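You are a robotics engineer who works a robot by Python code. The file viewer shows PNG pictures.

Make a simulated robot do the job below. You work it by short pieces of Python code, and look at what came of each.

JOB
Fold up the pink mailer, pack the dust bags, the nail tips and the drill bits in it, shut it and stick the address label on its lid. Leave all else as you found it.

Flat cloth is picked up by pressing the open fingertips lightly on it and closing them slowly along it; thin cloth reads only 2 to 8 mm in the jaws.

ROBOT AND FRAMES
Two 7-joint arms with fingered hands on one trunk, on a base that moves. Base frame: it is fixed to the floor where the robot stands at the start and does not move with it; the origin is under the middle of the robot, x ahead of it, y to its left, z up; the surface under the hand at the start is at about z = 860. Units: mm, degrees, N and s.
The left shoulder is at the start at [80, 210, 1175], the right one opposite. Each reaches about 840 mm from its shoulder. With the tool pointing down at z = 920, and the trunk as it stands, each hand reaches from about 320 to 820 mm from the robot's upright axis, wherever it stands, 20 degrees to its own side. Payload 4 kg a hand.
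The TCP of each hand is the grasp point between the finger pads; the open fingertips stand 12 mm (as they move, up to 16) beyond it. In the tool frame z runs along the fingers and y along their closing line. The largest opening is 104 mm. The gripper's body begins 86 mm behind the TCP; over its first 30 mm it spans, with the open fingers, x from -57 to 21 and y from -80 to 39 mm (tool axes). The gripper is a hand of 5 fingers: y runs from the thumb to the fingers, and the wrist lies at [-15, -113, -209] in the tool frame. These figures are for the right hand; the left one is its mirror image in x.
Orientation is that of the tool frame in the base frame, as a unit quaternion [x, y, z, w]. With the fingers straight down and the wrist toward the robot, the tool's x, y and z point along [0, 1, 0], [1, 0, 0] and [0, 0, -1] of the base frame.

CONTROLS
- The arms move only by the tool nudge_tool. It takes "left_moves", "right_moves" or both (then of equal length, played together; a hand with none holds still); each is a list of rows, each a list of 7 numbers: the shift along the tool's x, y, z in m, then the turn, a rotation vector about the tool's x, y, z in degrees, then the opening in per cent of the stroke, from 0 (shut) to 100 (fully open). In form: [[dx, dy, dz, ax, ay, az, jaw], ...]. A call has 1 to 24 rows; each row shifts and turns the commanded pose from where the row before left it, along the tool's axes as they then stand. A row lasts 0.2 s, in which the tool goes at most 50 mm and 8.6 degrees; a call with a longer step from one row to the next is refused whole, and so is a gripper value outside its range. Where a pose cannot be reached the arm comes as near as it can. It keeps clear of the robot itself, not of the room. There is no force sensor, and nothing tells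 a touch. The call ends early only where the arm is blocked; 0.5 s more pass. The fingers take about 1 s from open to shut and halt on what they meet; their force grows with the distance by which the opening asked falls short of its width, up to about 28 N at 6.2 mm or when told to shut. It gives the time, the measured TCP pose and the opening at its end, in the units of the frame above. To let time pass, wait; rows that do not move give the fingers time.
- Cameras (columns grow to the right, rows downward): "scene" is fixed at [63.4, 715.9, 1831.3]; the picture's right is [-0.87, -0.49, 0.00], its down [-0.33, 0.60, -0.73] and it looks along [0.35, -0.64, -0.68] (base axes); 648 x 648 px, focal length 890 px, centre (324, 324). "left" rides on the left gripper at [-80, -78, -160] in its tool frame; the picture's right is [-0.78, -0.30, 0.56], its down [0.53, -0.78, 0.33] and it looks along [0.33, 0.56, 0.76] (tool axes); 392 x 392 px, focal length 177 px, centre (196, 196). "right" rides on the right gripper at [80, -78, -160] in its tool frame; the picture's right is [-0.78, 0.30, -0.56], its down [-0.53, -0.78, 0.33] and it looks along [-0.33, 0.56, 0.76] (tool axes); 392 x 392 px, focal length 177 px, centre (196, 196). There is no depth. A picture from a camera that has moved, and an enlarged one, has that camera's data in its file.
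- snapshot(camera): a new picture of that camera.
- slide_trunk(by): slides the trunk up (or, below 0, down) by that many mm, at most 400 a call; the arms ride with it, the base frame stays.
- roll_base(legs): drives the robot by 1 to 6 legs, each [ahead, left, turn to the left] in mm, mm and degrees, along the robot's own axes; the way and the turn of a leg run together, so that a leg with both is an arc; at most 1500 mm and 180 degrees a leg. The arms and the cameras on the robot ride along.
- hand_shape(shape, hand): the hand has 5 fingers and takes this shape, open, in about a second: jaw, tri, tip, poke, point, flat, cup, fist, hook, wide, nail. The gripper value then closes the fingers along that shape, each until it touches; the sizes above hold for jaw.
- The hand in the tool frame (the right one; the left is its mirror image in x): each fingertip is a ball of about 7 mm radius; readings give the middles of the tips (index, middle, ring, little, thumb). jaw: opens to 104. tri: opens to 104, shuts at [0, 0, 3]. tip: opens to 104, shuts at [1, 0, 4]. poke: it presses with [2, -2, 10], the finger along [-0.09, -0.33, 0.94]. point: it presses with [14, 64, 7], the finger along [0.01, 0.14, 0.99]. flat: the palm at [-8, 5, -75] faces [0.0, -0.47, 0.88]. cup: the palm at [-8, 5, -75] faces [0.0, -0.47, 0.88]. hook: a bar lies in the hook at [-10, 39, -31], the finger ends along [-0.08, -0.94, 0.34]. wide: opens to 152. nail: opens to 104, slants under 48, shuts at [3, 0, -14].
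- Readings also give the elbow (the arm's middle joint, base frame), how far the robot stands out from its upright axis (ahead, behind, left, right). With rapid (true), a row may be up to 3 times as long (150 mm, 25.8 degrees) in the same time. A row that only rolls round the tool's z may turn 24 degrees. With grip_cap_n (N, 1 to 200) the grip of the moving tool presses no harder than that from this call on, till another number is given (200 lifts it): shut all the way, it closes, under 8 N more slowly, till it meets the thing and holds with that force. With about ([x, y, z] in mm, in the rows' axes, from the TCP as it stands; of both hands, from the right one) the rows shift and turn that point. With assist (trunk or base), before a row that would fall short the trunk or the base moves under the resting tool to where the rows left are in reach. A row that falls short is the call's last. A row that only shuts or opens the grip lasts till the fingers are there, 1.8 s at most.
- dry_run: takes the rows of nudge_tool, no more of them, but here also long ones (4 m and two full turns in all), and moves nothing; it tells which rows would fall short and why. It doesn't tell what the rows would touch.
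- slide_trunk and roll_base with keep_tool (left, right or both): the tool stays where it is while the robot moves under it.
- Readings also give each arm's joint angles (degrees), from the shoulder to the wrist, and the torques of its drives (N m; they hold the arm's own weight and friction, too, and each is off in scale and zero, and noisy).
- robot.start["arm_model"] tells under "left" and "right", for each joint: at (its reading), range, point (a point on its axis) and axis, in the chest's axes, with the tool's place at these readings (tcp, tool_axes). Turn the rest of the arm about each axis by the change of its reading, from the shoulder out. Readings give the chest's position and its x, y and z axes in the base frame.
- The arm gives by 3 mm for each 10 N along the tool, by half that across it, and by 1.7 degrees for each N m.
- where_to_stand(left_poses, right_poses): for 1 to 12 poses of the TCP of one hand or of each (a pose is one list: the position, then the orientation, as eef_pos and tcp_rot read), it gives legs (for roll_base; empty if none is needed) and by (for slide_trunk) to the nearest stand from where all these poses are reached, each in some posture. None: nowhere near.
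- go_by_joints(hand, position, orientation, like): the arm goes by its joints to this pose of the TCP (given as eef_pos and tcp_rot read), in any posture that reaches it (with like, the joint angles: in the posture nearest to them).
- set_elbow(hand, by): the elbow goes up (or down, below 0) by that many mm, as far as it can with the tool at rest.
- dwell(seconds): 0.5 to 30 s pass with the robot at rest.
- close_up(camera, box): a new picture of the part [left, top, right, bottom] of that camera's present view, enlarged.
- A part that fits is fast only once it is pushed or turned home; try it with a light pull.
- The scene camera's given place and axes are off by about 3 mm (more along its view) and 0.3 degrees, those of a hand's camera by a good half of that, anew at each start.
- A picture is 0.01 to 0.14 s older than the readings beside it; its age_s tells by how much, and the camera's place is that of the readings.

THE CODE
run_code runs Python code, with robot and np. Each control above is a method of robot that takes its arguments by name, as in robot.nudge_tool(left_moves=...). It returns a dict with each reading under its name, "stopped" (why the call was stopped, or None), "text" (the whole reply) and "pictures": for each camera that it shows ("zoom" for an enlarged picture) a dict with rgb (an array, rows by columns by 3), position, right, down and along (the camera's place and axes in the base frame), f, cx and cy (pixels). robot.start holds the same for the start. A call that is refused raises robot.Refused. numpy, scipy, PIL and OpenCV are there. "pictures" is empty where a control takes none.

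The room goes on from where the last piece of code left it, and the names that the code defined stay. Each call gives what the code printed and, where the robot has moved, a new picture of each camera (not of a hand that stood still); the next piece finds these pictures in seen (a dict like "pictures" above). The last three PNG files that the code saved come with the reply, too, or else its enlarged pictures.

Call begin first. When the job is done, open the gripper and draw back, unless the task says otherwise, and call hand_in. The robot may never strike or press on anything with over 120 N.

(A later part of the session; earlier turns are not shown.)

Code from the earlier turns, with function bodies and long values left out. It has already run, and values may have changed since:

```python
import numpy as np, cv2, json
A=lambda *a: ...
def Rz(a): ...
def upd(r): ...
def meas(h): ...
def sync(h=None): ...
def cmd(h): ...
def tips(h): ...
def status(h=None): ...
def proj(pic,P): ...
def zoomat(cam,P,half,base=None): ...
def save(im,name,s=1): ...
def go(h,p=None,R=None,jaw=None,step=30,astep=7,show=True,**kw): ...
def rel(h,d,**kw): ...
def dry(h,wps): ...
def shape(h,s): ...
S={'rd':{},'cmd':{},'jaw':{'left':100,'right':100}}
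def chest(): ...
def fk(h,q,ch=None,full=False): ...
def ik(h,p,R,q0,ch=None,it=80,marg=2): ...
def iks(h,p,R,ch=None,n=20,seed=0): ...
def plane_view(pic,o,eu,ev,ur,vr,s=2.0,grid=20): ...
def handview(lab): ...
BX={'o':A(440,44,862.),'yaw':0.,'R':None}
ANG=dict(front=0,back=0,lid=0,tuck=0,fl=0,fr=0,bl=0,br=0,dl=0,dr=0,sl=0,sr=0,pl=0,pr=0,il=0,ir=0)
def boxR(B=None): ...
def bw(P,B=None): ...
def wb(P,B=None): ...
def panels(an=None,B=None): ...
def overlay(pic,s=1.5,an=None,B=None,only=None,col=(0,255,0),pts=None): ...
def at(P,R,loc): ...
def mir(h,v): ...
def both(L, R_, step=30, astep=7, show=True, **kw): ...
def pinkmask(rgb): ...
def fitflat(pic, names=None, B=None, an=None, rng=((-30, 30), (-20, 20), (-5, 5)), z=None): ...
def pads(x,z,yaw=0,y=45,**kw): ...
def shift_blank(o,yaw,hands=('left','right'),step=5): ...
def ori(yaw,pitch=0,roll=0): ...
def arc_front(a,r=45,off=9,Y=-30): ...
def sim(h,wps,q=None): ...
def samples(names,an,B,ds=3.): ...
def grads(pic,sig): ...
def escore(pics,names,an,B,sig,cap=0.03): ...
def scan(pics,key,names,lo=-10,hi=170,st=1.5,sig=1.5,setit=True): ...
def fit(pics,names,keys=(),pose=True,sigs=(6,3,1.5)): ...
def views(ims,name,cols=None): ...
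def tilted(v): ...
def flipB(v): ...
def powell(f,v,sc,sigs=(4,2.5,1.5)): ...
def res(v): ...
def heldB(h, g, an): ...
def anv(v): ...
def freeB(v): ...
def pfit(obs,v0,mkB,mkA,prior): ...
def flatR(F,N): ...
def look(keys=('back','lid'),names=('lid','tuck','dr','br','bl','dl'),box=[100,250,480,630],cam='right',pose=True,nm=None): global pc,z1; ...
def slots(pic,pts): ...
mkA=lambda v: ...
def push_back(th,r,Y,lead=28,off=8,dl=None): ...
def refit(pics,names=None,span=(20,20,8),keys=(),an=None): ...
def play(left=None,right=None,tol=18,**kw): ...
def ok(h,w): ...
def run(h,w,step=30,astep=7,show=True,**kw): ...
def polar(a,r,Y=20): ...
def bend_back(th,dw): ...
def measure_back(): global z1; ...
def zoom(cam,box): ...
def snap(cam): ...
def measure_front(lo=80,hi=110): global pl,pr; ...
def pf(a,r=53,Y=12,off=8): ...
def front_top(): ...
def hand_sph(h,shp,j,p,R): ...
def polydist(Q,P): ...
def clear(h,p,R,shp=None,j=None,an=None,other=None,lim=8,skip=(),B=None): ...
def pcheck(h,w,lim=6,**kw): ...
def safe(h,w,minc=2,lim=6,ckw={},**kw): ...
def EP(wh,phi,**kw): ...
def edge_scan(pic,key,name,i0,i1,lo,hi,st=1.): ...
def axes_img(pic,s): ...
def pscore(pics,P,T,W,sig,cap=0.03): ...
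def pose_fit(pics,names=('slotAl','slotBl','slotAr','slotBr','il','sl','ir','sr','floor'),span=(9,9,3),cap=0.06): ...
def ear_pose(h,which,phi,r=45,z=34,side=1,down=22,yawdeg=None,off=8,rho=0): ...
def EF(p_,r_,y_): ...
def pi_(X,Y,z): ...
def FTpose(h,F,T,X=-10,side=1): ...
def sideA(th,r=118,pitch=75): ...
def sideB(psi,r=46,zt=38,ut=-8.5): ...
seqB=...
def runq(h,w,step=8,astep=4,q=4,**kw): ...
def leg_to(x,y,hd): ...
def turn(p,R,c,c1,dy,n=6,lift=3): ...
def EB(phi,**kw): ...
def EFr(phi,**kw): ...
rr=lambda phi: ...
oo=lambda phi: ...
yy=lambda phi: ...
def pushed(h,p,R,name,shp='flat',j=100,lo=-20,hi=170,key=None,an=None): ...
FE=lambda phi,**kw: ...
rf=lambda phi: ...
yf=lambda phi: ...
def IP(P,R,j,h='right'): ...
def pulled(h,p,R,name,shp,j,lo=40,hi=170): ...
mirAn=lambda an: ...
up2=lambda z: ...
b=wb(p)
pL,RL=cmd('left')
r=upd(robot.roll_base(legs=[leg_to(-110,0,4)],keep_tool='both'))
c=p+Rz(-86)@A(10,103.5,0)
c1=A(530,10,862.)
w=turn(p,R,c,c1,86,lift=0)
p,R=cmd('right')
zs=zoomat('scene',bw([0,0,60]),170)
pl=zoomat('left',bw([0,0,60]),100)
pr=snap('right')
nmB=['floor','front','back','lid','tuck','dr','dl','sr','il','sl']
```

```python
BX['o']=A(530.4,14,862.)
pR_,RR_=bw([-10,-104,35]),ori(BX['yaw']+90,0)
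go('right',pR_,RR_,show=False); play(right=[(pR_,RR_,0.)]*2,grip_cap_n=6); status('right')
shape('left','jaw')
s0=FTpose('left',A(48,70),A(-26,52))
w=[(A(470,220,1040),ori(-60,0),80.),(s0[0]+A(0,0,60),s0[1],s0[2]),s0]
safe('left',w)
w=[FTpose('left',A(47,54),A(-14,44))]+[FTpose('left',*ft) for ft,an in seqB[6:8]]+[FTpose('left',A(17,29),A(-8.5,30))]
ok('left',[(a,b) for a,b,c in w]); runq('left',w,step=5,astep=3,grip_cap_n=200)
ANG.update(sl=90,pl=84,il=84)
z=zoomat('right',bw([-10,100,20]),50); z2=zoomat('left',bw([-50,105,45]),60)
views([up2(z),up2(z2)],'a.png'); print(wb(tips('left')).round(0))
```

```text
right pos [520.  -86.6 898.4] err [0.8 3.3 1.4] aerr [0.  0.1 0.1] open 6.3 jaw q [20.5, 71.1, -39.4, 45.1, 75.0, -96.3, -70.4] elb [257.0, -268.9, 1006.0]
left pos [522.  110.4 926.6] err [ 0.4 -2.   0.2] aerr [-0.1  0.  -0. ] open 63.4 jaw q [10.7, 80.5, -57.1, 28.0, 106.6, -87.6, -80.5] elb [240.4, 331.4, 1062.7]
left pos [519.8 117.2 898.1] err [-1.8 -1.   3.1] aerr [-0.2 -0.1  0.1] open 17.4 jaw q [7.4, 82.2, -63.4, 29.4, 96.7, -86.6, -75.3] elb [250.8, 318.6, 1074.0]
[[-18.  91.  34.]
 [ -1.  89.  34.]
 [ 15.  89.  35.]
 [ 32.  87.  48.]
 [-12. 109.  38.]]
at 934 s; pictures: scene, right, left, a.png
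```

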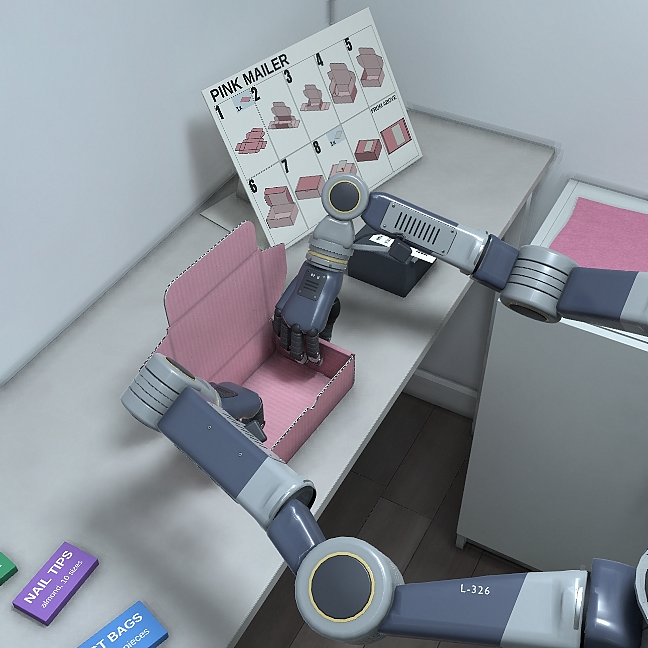

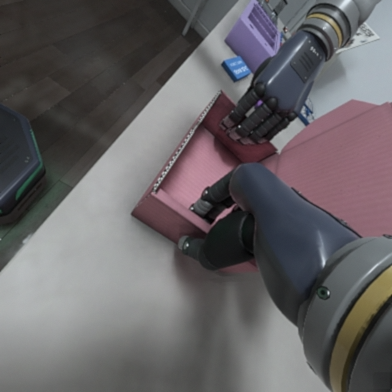

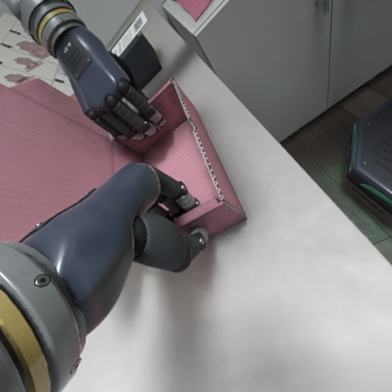

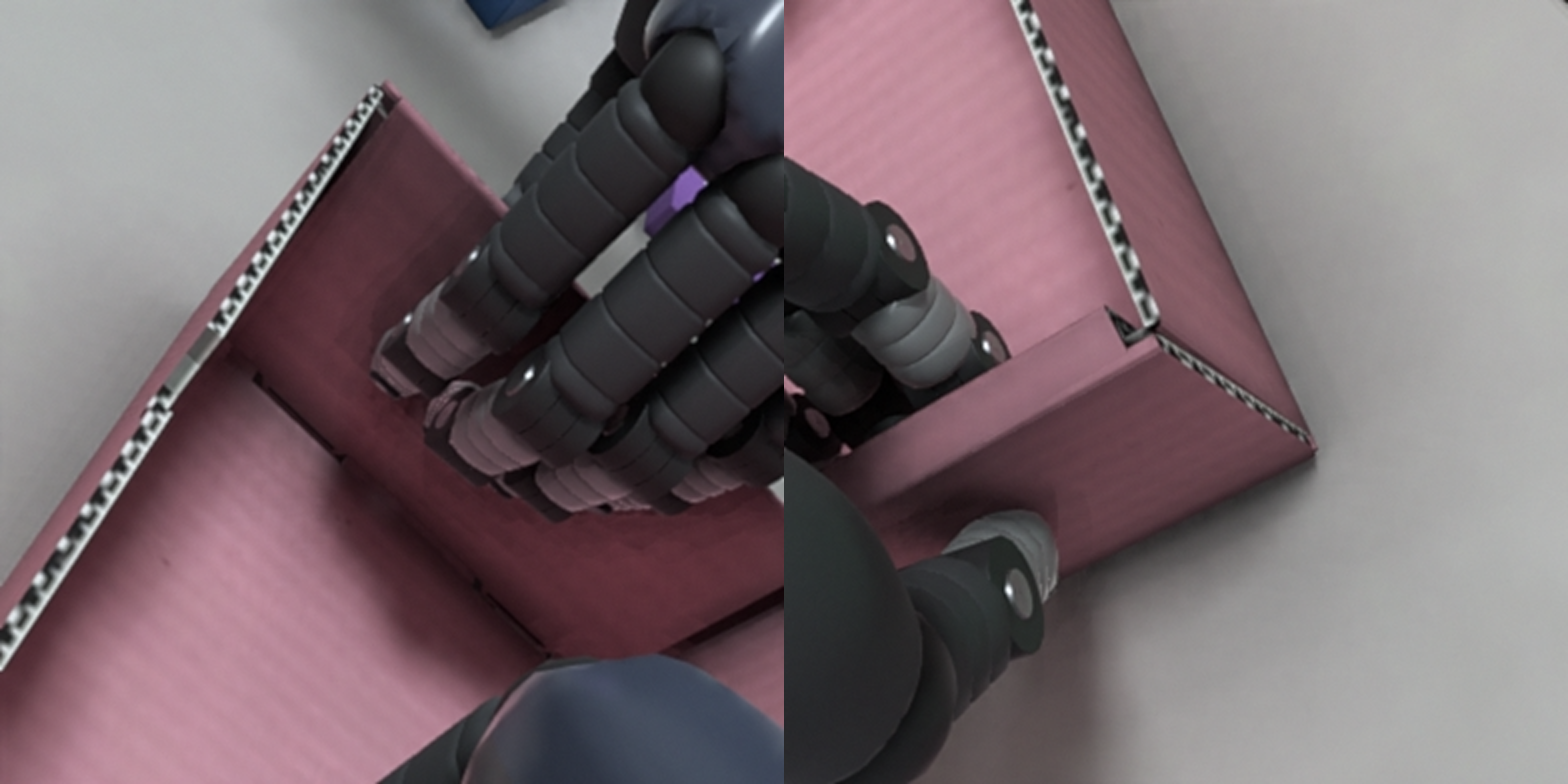

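```python
p,R=cmd('left')
play(left=[(p,R,0.)]*3,grip_cap_n=200); status('left')
z=zoomat('right',bw([-10,100,10]),40)
upd(robot.dwell(seconds=6))
pR_,RR_=cmd('right')
play(left=[(p,R,j) for j in (12.,20.,28.,36.,40.,40.)],right=[(pR_,RR_,j) for j in (12.,20.,28.,36.,40.,40.)]); upd(robot.dwell(seconds=1)); status()
z1=zoomat('right',bw([-10,100,10]),40); z2=zoomat('left',bw([-10,-100,10]),40)
views([up2(z),up2(z1)],'a.png'); save(z2,'b.png',2)
```

```text
left pos [519.7 117.  898.5] err [-1.9 -1.2  3.5] aerr [-0.2 -0.1 -0. ] open 15.9 jaw q [7.3, 82.3, -63.3, 29.1, 96.8, -86.8, -75.5] elb [250.4, 315.6, 1075.5]
left pos [519.5 118.7 894. ] err [-2.1  0.5 -1. ] aerr [-0.3  0.1 -0. ] open 41.9 jaw q [7.5, 81.9, -63.4, 29.7, 96.7, -86.4, -75.2] elb [248.6, 320.6, 1075.5]
right pos [520.2 -86.8 897.9] err [1.  3.1 0.9] aerr [-0.1  0.2 -0.1] open 40.8 jaw q [20.5, 70.6, -39.5, 45.4, 74.8, -96.0, -70.4] elb [253.7, -268.7, 1012.2]
at 945 s; pictures: scene, right, left, a.png, b.png
```

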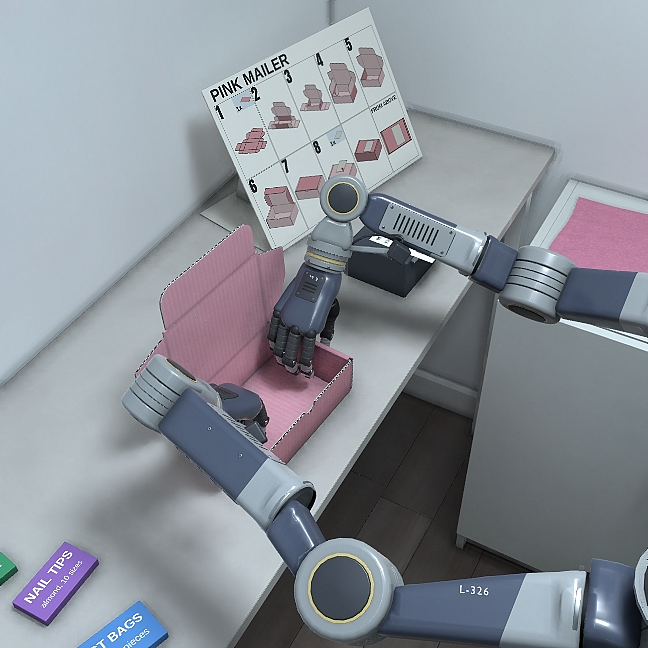

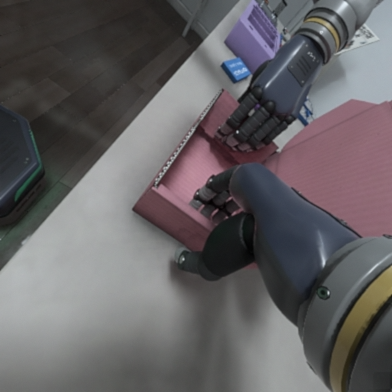

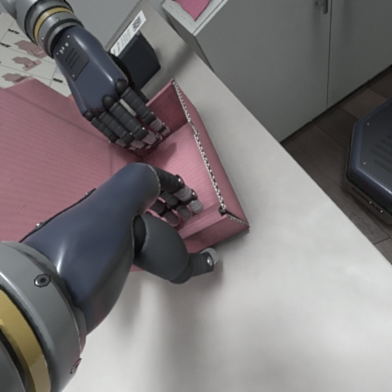

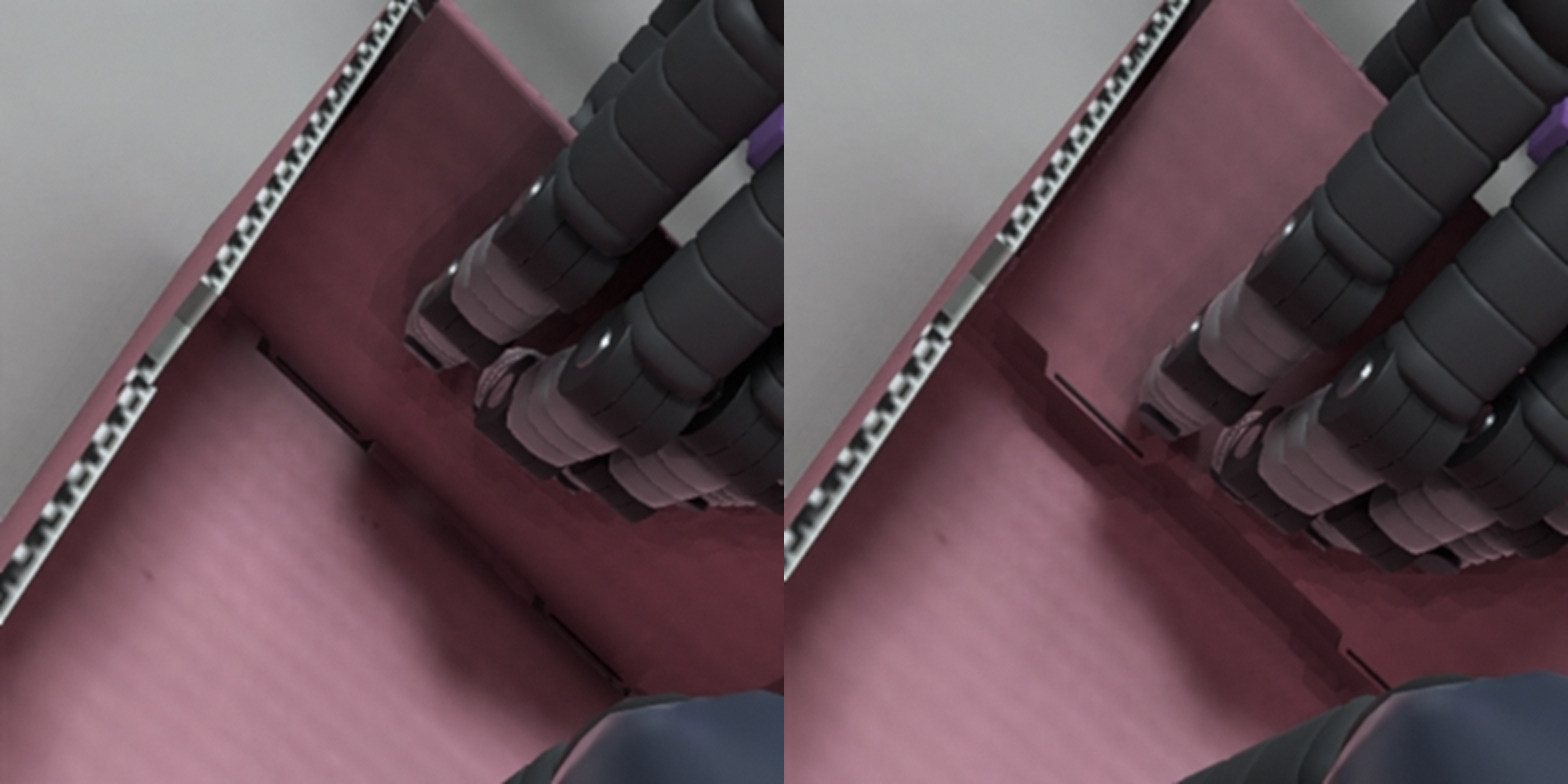

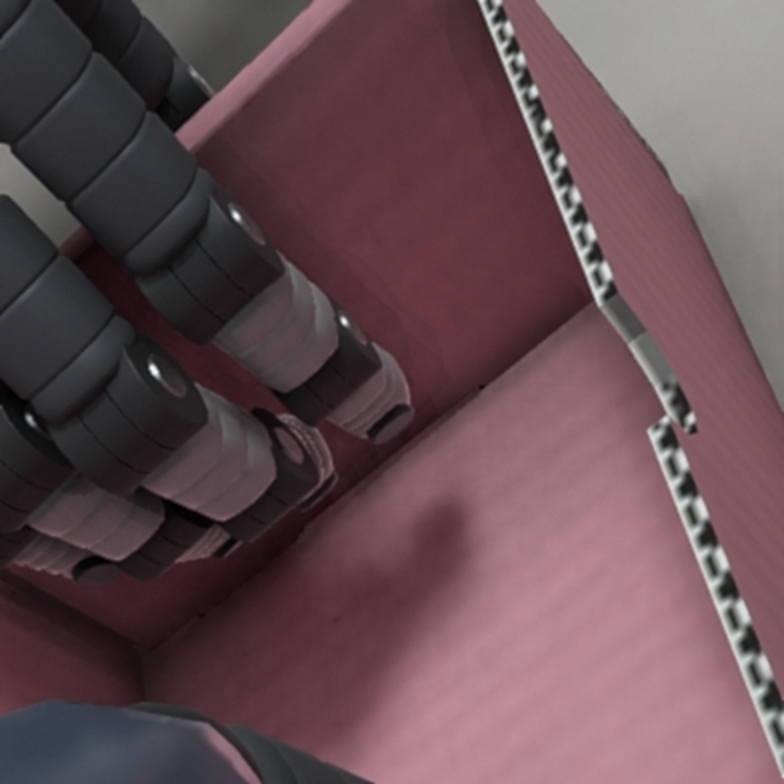

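```python
pR_,RR_=cmd('right'); play(right=[(pR_,RR_,0.)]*2,grip_cap_n=6)
p,R=cmd('left')
w=[FTpose('left',A(26,27),A(-12,28)),FTpose('left',A(15,22),A(-8.5,24))]
runq('left',w,step=3,astep=3,grip_cap_n=200)
p,R=cmd('left'); play(left=[(p,R,0.)]*3,grip_cap_n=200); status(); print(wb(tips('left')).round(0))
z=zoomat('right',bw([-10,100,10]),40); z2=zoomat('left',bw([-50,105,45]),60)
views([up2(z),up2(z2)],'a.png')
```

```text
left pos [521.7 118.9 888.8] err [ 0.1 -0.2  0.3] aerr [ 0.1  0.3 -0.1] open 25.5 jaw q [6.2, 82.3, -64.6, 28.4, 95.0, -86.5, -74.9] elb [251.0, 312.4, 1075.6]
left pos [520.5 119.2 888.2] err [-1.1  0.1 -0.3] aerr [ 0.1  0.3 -0. ] open 14.9 jaw q [6.3, 82.3, -64.5, 28.5, 95.0, -86.5, -75.0] elb [251.0, 312.4, 1075.6]
right pos [520.5 -88.7 898.4] err [1.3 1.2 1.4] aerr [-0.2  0.3 -0. ] open 3.9 jaw q [20.6, 70.7, -39.5, 45.3, 74.8, -96.1, -70.4] elb [255.4, -269.0, 1010.4]
[[-17.  96.  21.]
 [ -1.  91.  24.]
 [ 16.  91.  26.]
 [ 31.  90.  36.]
 [-13. 114.  26.]]
at 950 s; pictures: scene, right, left, a.png
```

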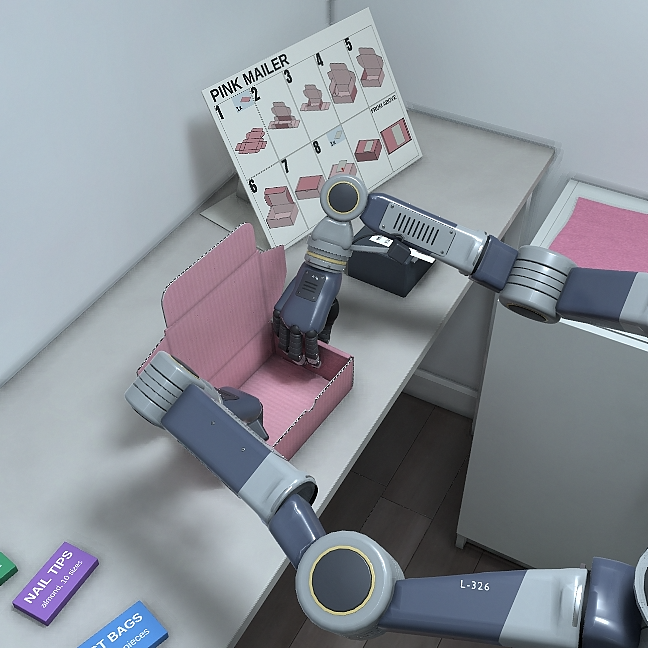

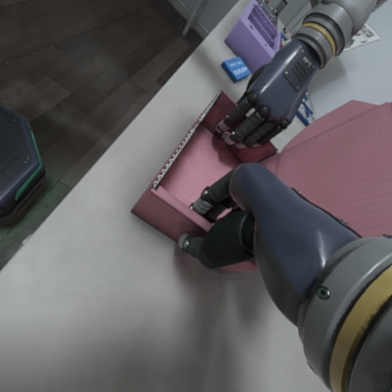

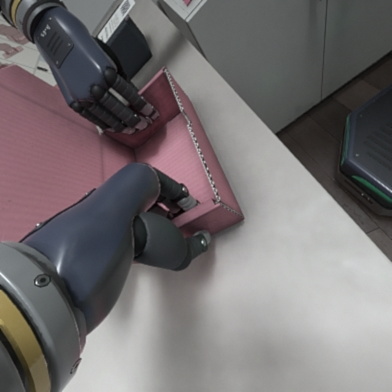

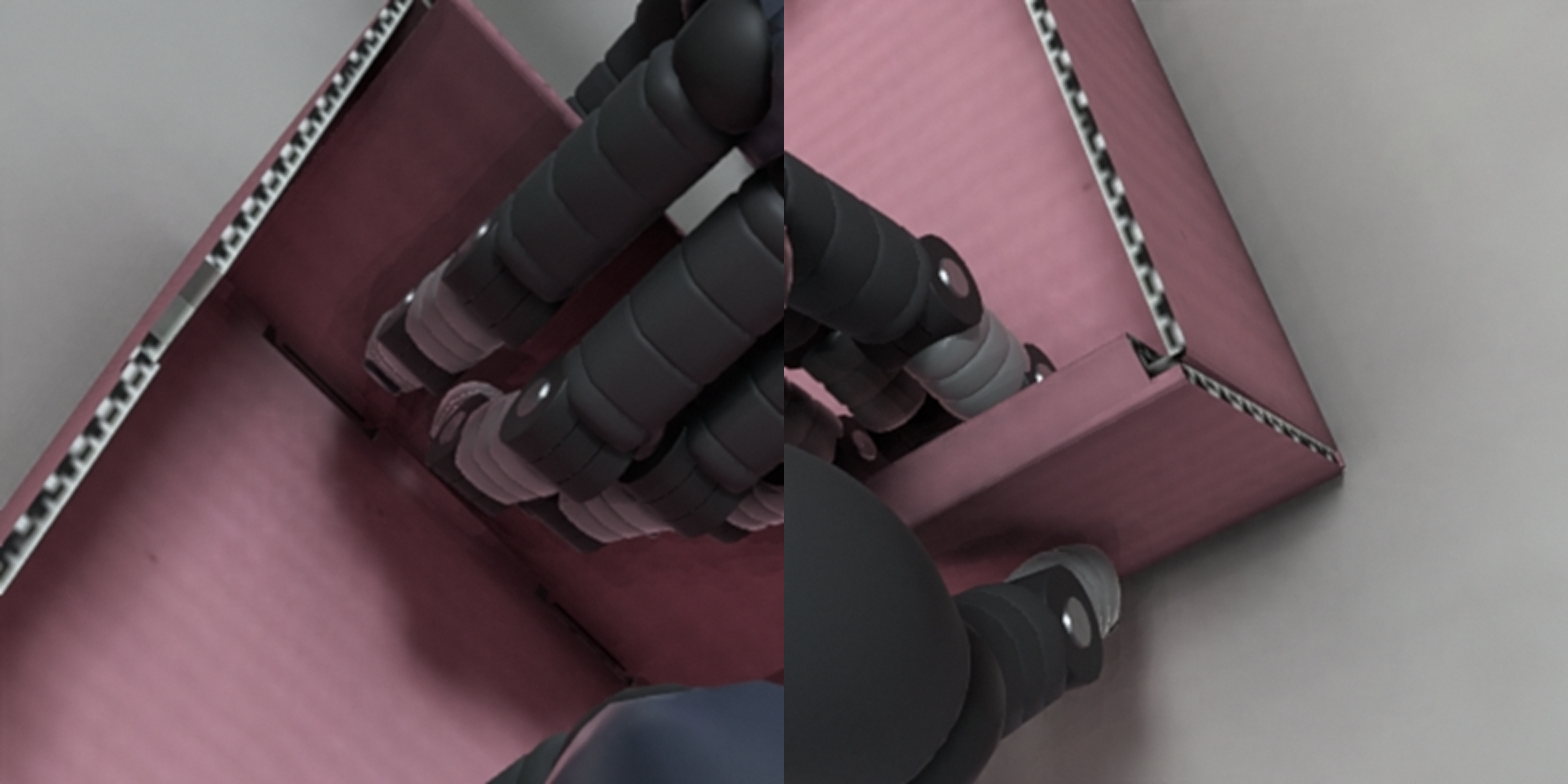

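```python
p,R=cmd('left'); run('left',[(p+A(0,0,-6),R)],step=2); upd(robot.dwell(seconds=1)); status('left'); print(wb(tips('left')).round(0))
z=zoomat('right',bw([-10,100,10]),33); z2=zoomat('left',bw([-60,105,55]),33)
views([up2(z),up2(z2)],'a.png')
z3=zoomat('right',bw([-60,-105,55]),33); z4=zoomat('left',bw([-10,-100,10]),33)
views([up2(z4),up2(z3)],'b.png')
```

```text
left pos [521.5 119.3 888.8] err [-0.1  0.2  6.3] aerr [-0.2  0.2 -0.4] open 10.6 jaw q [5.9, 82.3, -64.3, 27.6, 95.0, -86.6, -75.8] elb [250.4, 307.0, 1073.6]
left pos [521.4 119.6 887.3] err [-0.2  0.5  4.8] aerr [-0.2  0.3 -0.5] open 10.0 jaw q [5.8, 82.3, -64.4, 27.4, 95.0, -86.8, -75.9] elb [250.4, 307.0, 1073.6]
[[-12.  97.  22.]
 [  0.  93.  22.]
 [ 17.  92.  25.]
 [ 32.  92.  36.]
 [ -9. 113.  25.]]
at 952 s; pictures: scene, left, a.png, b.png
```

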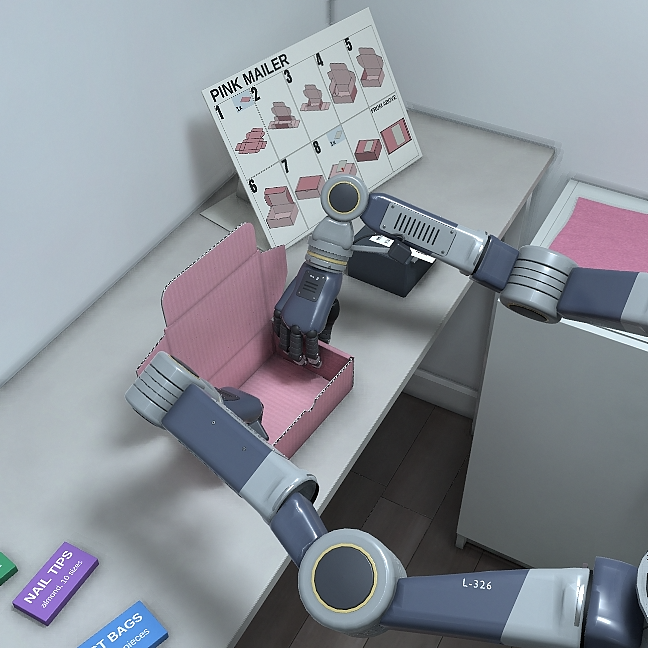

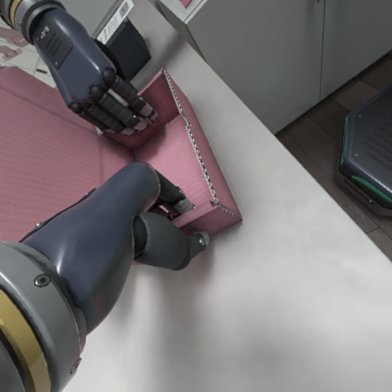

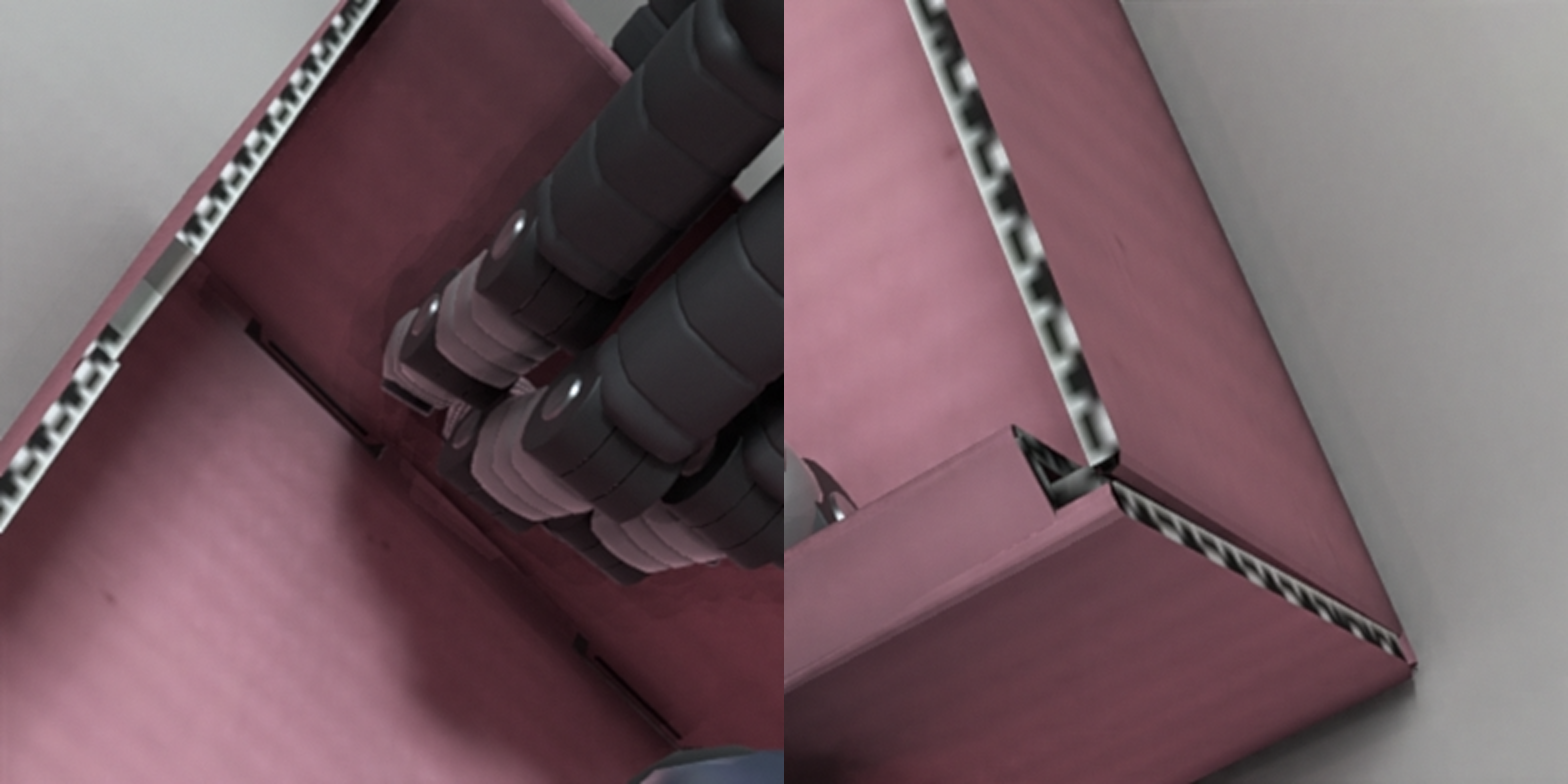

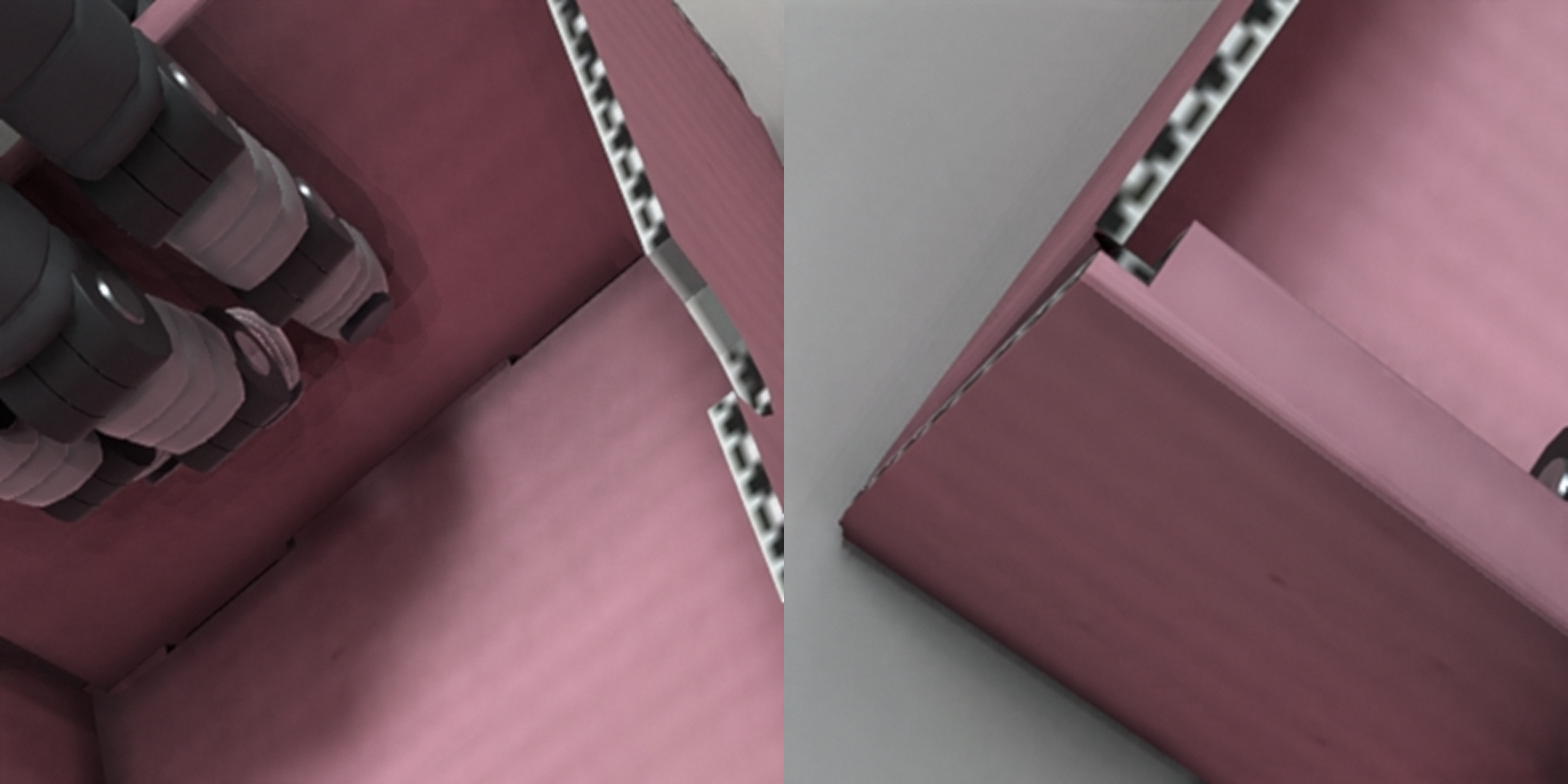

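```python
z2=zoomat('left',bw([-62,105,62]),20); z3=zoomat('right',bw([-62,-105,62]),20)
pl=snap('left'); pr=snap('right')
def ov(z,an,names):
    im=up2(z)
    for (a,col) in an:
        for n in names:
            P=panels({**ANG,**a})[n]; uv=(proj(z,P)*2-.5)*16; cv2.polylines(im,[uv.astype(np.int32)],True,col,1,cv2.LINE_AA,4)
    return im
views([ov(z2,[(dict(sl=90,pl=90,il=90),(0,255,0)),(dict(sl=90,pl=60,il=120),(255,255,0))],['sl','pl','il','front']),ov(z3,[(dict(sr=90,pr=90,ir=90),(0,255,0)),(dict(sr=90,pr=60,ir=120),(255,255,0))],['sr','pr','ir','front'])],'a.png')
print(wb(z2['position']),wb(z3['position']))
views([up2(z2),up2(z3)],'b.png')
```

```text
[-91.51 170.74 191.  ] [ -89.69 -180.17  196.4 ]
at 952 s; pictures: a.png, b.png
```

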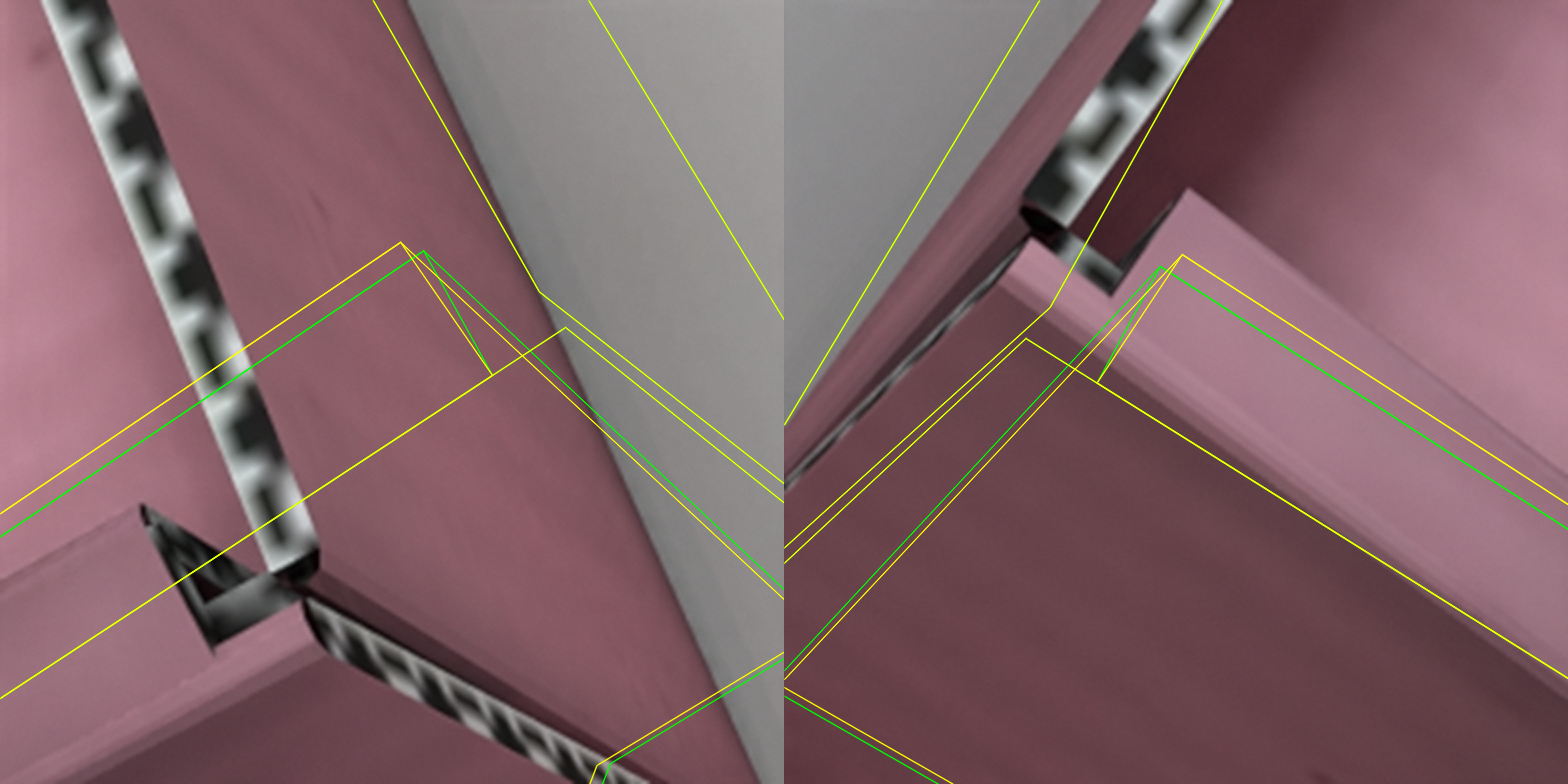

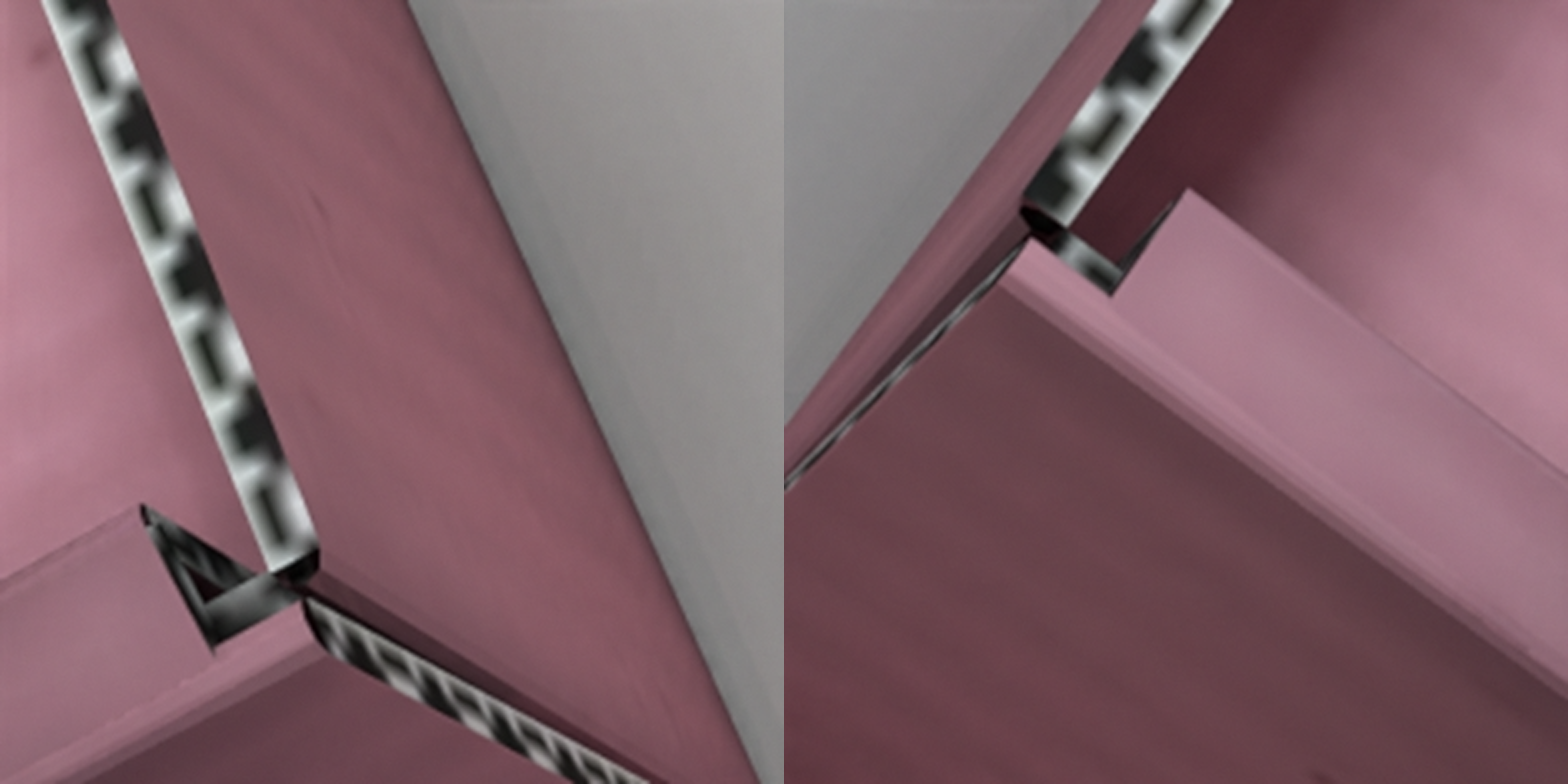

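```python
ims=[]
for k in range(3):
    p,R=cmd('left'); run('left',[(p+A(0,0,-4),R)],step=2); upd(robot.dwell(seconds=.5)); print(wb(tips('left')).round(0).tolist())
    z=zoomat('right',bw([-2,100,5]),24); ims.append(cv2.resize(z['rgb'],None,fx=1.33,fy=1.33,interpolation=cv2.INTER_CUBIC))
views(ims,'a.png')
z2=zoomat('left',bw([-55,110,55]),30); save(z2,'b.png',2)
```

```text
left pos [521.1 119.7 887. ] err [-0.5  0.6  8.5] aerr [-0.3  0.  -0.4] open 10.5 jaw q [6.0, 82.1, -64.3, 27.8, 94.9, -86.4, -75.9] elb [252.0, 308.9, 1075.1]
[[-13.0, 95.0, 22.0], [-1.0, 92.0, 23.0], [16.0, 91.0, 25.0], [32.0, 91.0, 36.0], [-11.0, 113.0, 25.0]]
left pos [519.8 118.2 886.8] err [-1.8 -0.9 12.3] aerr [-0.3  0.  -0.4] open 11.2 jaw q [5.7, 82.1, -64.2, 27.1, 94.8, -86.4, -76.3] elb [251.6, 308.1, 1075.0]
[[-12.0, 96.0, 22.0], [0.0, 95.0, 23.0], [17.0, 93.0, 24.0], [33.0, 92.0, 36.0], [-9.0, 115.0, 25.0]]
left pos [520.  118.8 884.8] err [-1.6 -0.3 14.3] aerr [-0.4 -0.2 -0.5] open 11.7 jaw q [5.5, 81.9, -64.0, 26.9, 94.7, -86.1, -76.6] elb [253.3, 305.9, 1073.1]
[[-13.0, 97.0, 20.0], [-1.0, 94.0, 21.0], [16.0, 92.0, 22.0], [32.0, 91.0, 34.0], [-11.0, 114.0, 21.0]]
at 956 s; pictures: scene, a.png, b.png
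```

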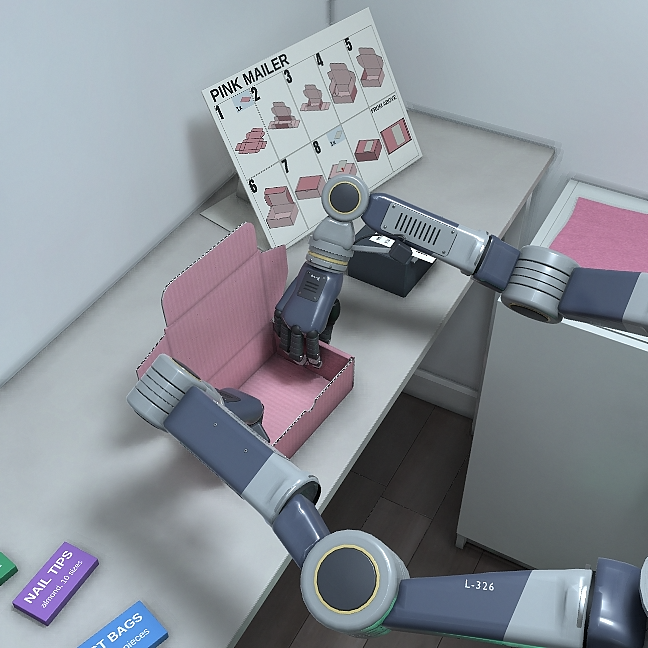

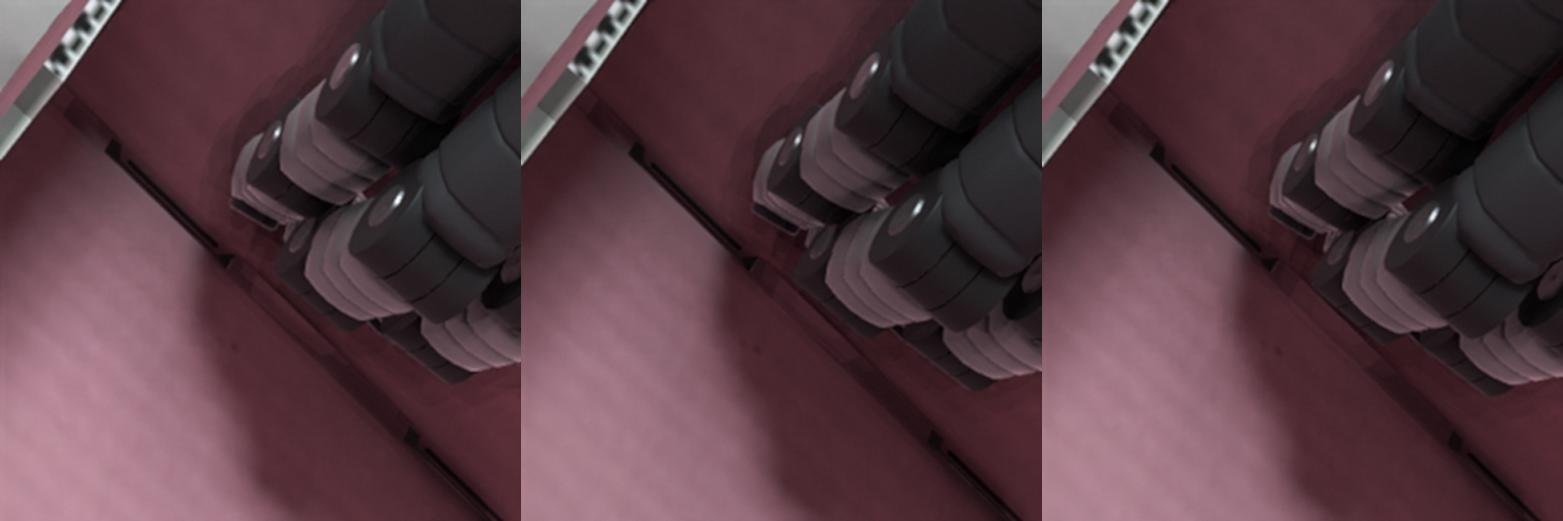

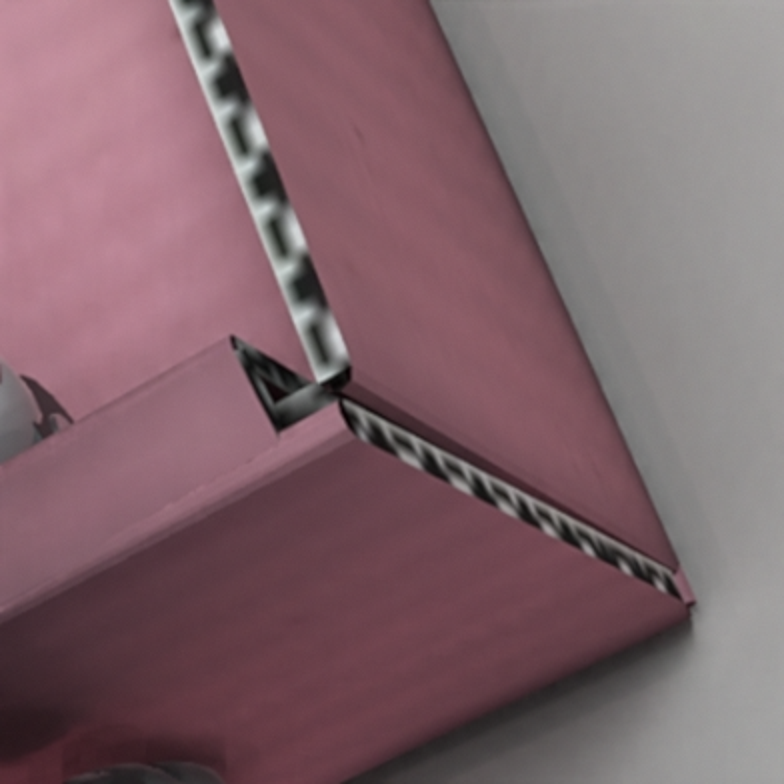

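```python
upd(robot.dwell(seconds=6))
p,R=cmd('left'); pm=meas('left')[0]
run('left',[(A(p[0],p[1],pm[2]-2),R)],step=3)
z0=zoomat('right',bw([-2,100,5]),24)
p,R=cmd('left')
for j in (12.,16.,20.,24.): play(left=[(p,R,j)]*2)
z1=zoomat('right',bw([-2,100,5]),24)
play(left=[(p,R,32.),(p,R,40.)]); upd(robot.dwell(seconds=1.5)); status('left')
z2=zoomat('right',bw([-2,100,5]),24)
views([cv2.resize(z['rgb'],None,fx=1.33,fy=1.33,interpolation=cv2.INTER_CUBIC) for z in (z0,z1,z2)],'a.png')
```

```text
left pos [520.7 118.4 886.6] err [-0.9 -0.7  3.9] aerr [ 0.1  0.3 -0.3] open 10.8 jaw q [6.1, 83.3, -67.5, 27.5, 98.2, -86.1, -75.7] elb [251.8, 308.6, 1080.4]
left pos [521.5 118.8 882.1] err [-0.1 -0.3 -0.6] aerr [-0.   0.3 -0.1] open 40.7 jaw q [6.3, 82.8, -67.6, 28.0, 98.0, -85.6, -75.4] elb [252.3, 312.6, 1076.1]
at 971 s; pictures: scene, left, a.png
```

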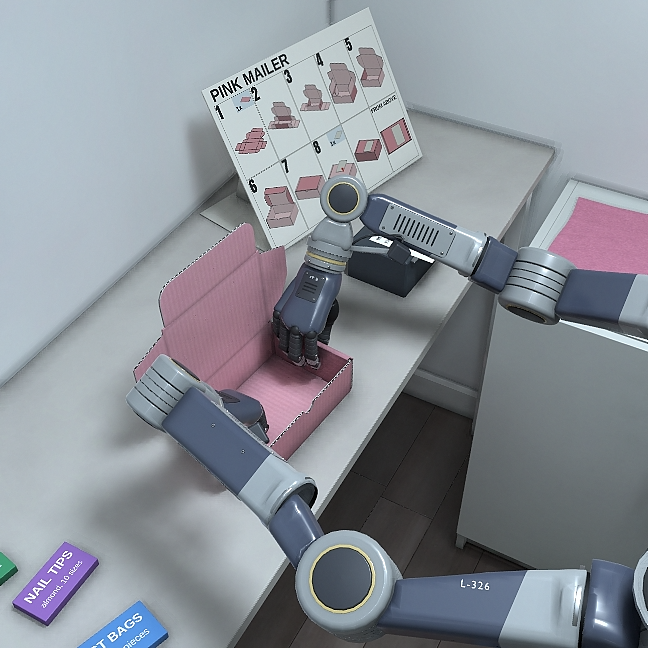

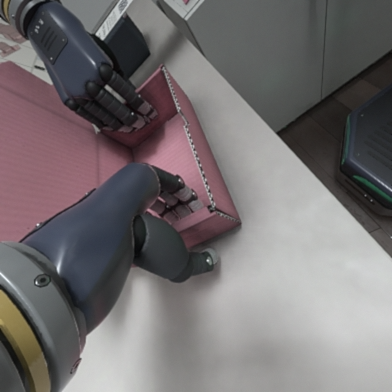

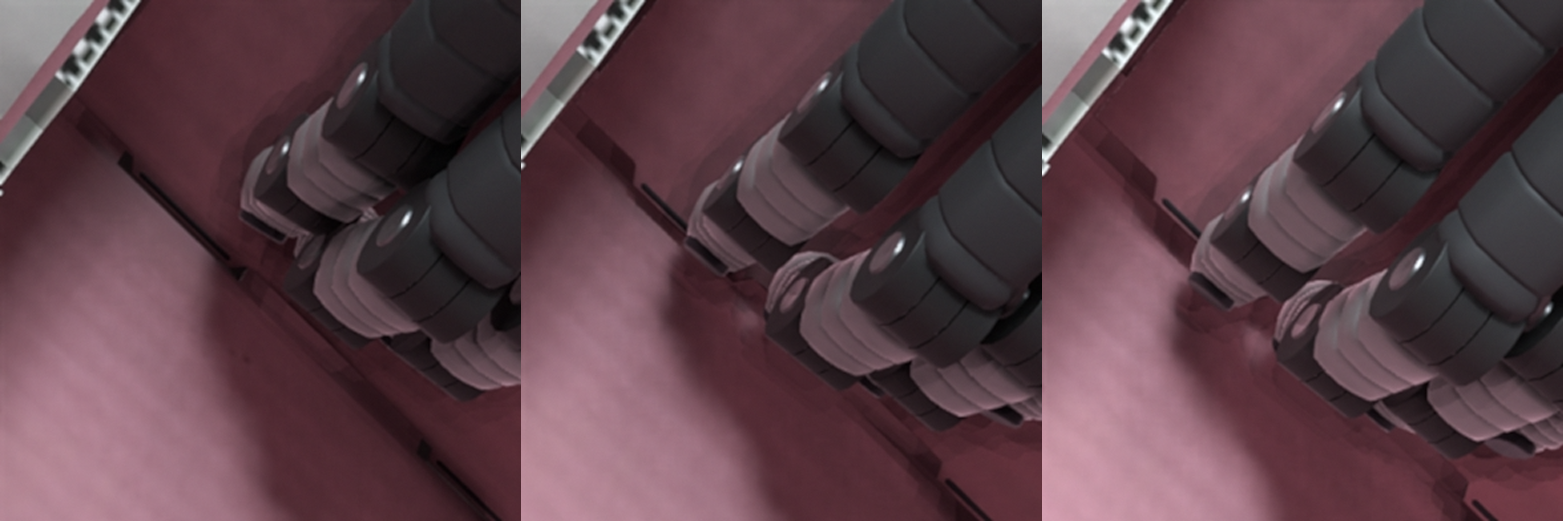

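```python
s0=FTpose('left',A(52,50),A(-26,45))
runq('left',[FTpose('left',A(40,25),A(-22,24)),s0,FTpose('left',A(55,90),A(-30,90))],step=6)
go('right',jaw=36,show=False)
p,R=cmd('left'); run('left',[(p+A(-20,30,40),R),(A(400,300,1050),ori(-45,5))])
zs=zoomat('scene',bw([0,0,60]),170); pl=zoomat('left',bw([0,0,60]),110); pr=snap('right')
ANG.update(sl=82,pl=65,il=65)
refit([zs,pl,pr],['floor','front','back','lid','tuck','dr','dl','sr'],span=(9,9,5))
fit([zs,pl,pr],nmB,keys=('front','back','sl','il'),sigs=(2.5,1.3))
za=zoomat('scene',bw([-62,108,55]),28); zb=zoomat('scene',bw([-62,-104,55]),28); zc=zoomat('scene',bw([62,108,55]),28)
views([overlay(zs,1.2),overlay(pl,2)],'a.png'); views([za['rgb'],zb['rgb'],zc['rgb']],'b.png')
```

```text
left pos [521.1 108.2 954. ] err [-0.4 -1.9 -1.5] aerr [-0.2  0.2 -0.2] open 72.1 jaw q [6.5, 88.1, -62.0, 27.6, 100.0, -90.8, -72.9] elb [254.9, 311.7, 1101.8]
left pos [ 396.9  300.6 1047.2] err [-3.1  0.6 -2.8] aerr [-0.3  0.2 -0.2] open 72.1 jaw q [58.4, 83.7, -55.9, 88.1, 97.3, -84.2, -19.9] elb [86.0, 511.8, 1081.8]
fit [539.6  17.2 862. ] -6.2 {} 0.56
fit [539.9  17.6 862. ] -6.3 {'front': 88.0, 'back': 86.7, 'sl': 86.7, 'il': 72.2} 0.57
at 978 s; pictures: scene, right, left, a.png, b.png
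```

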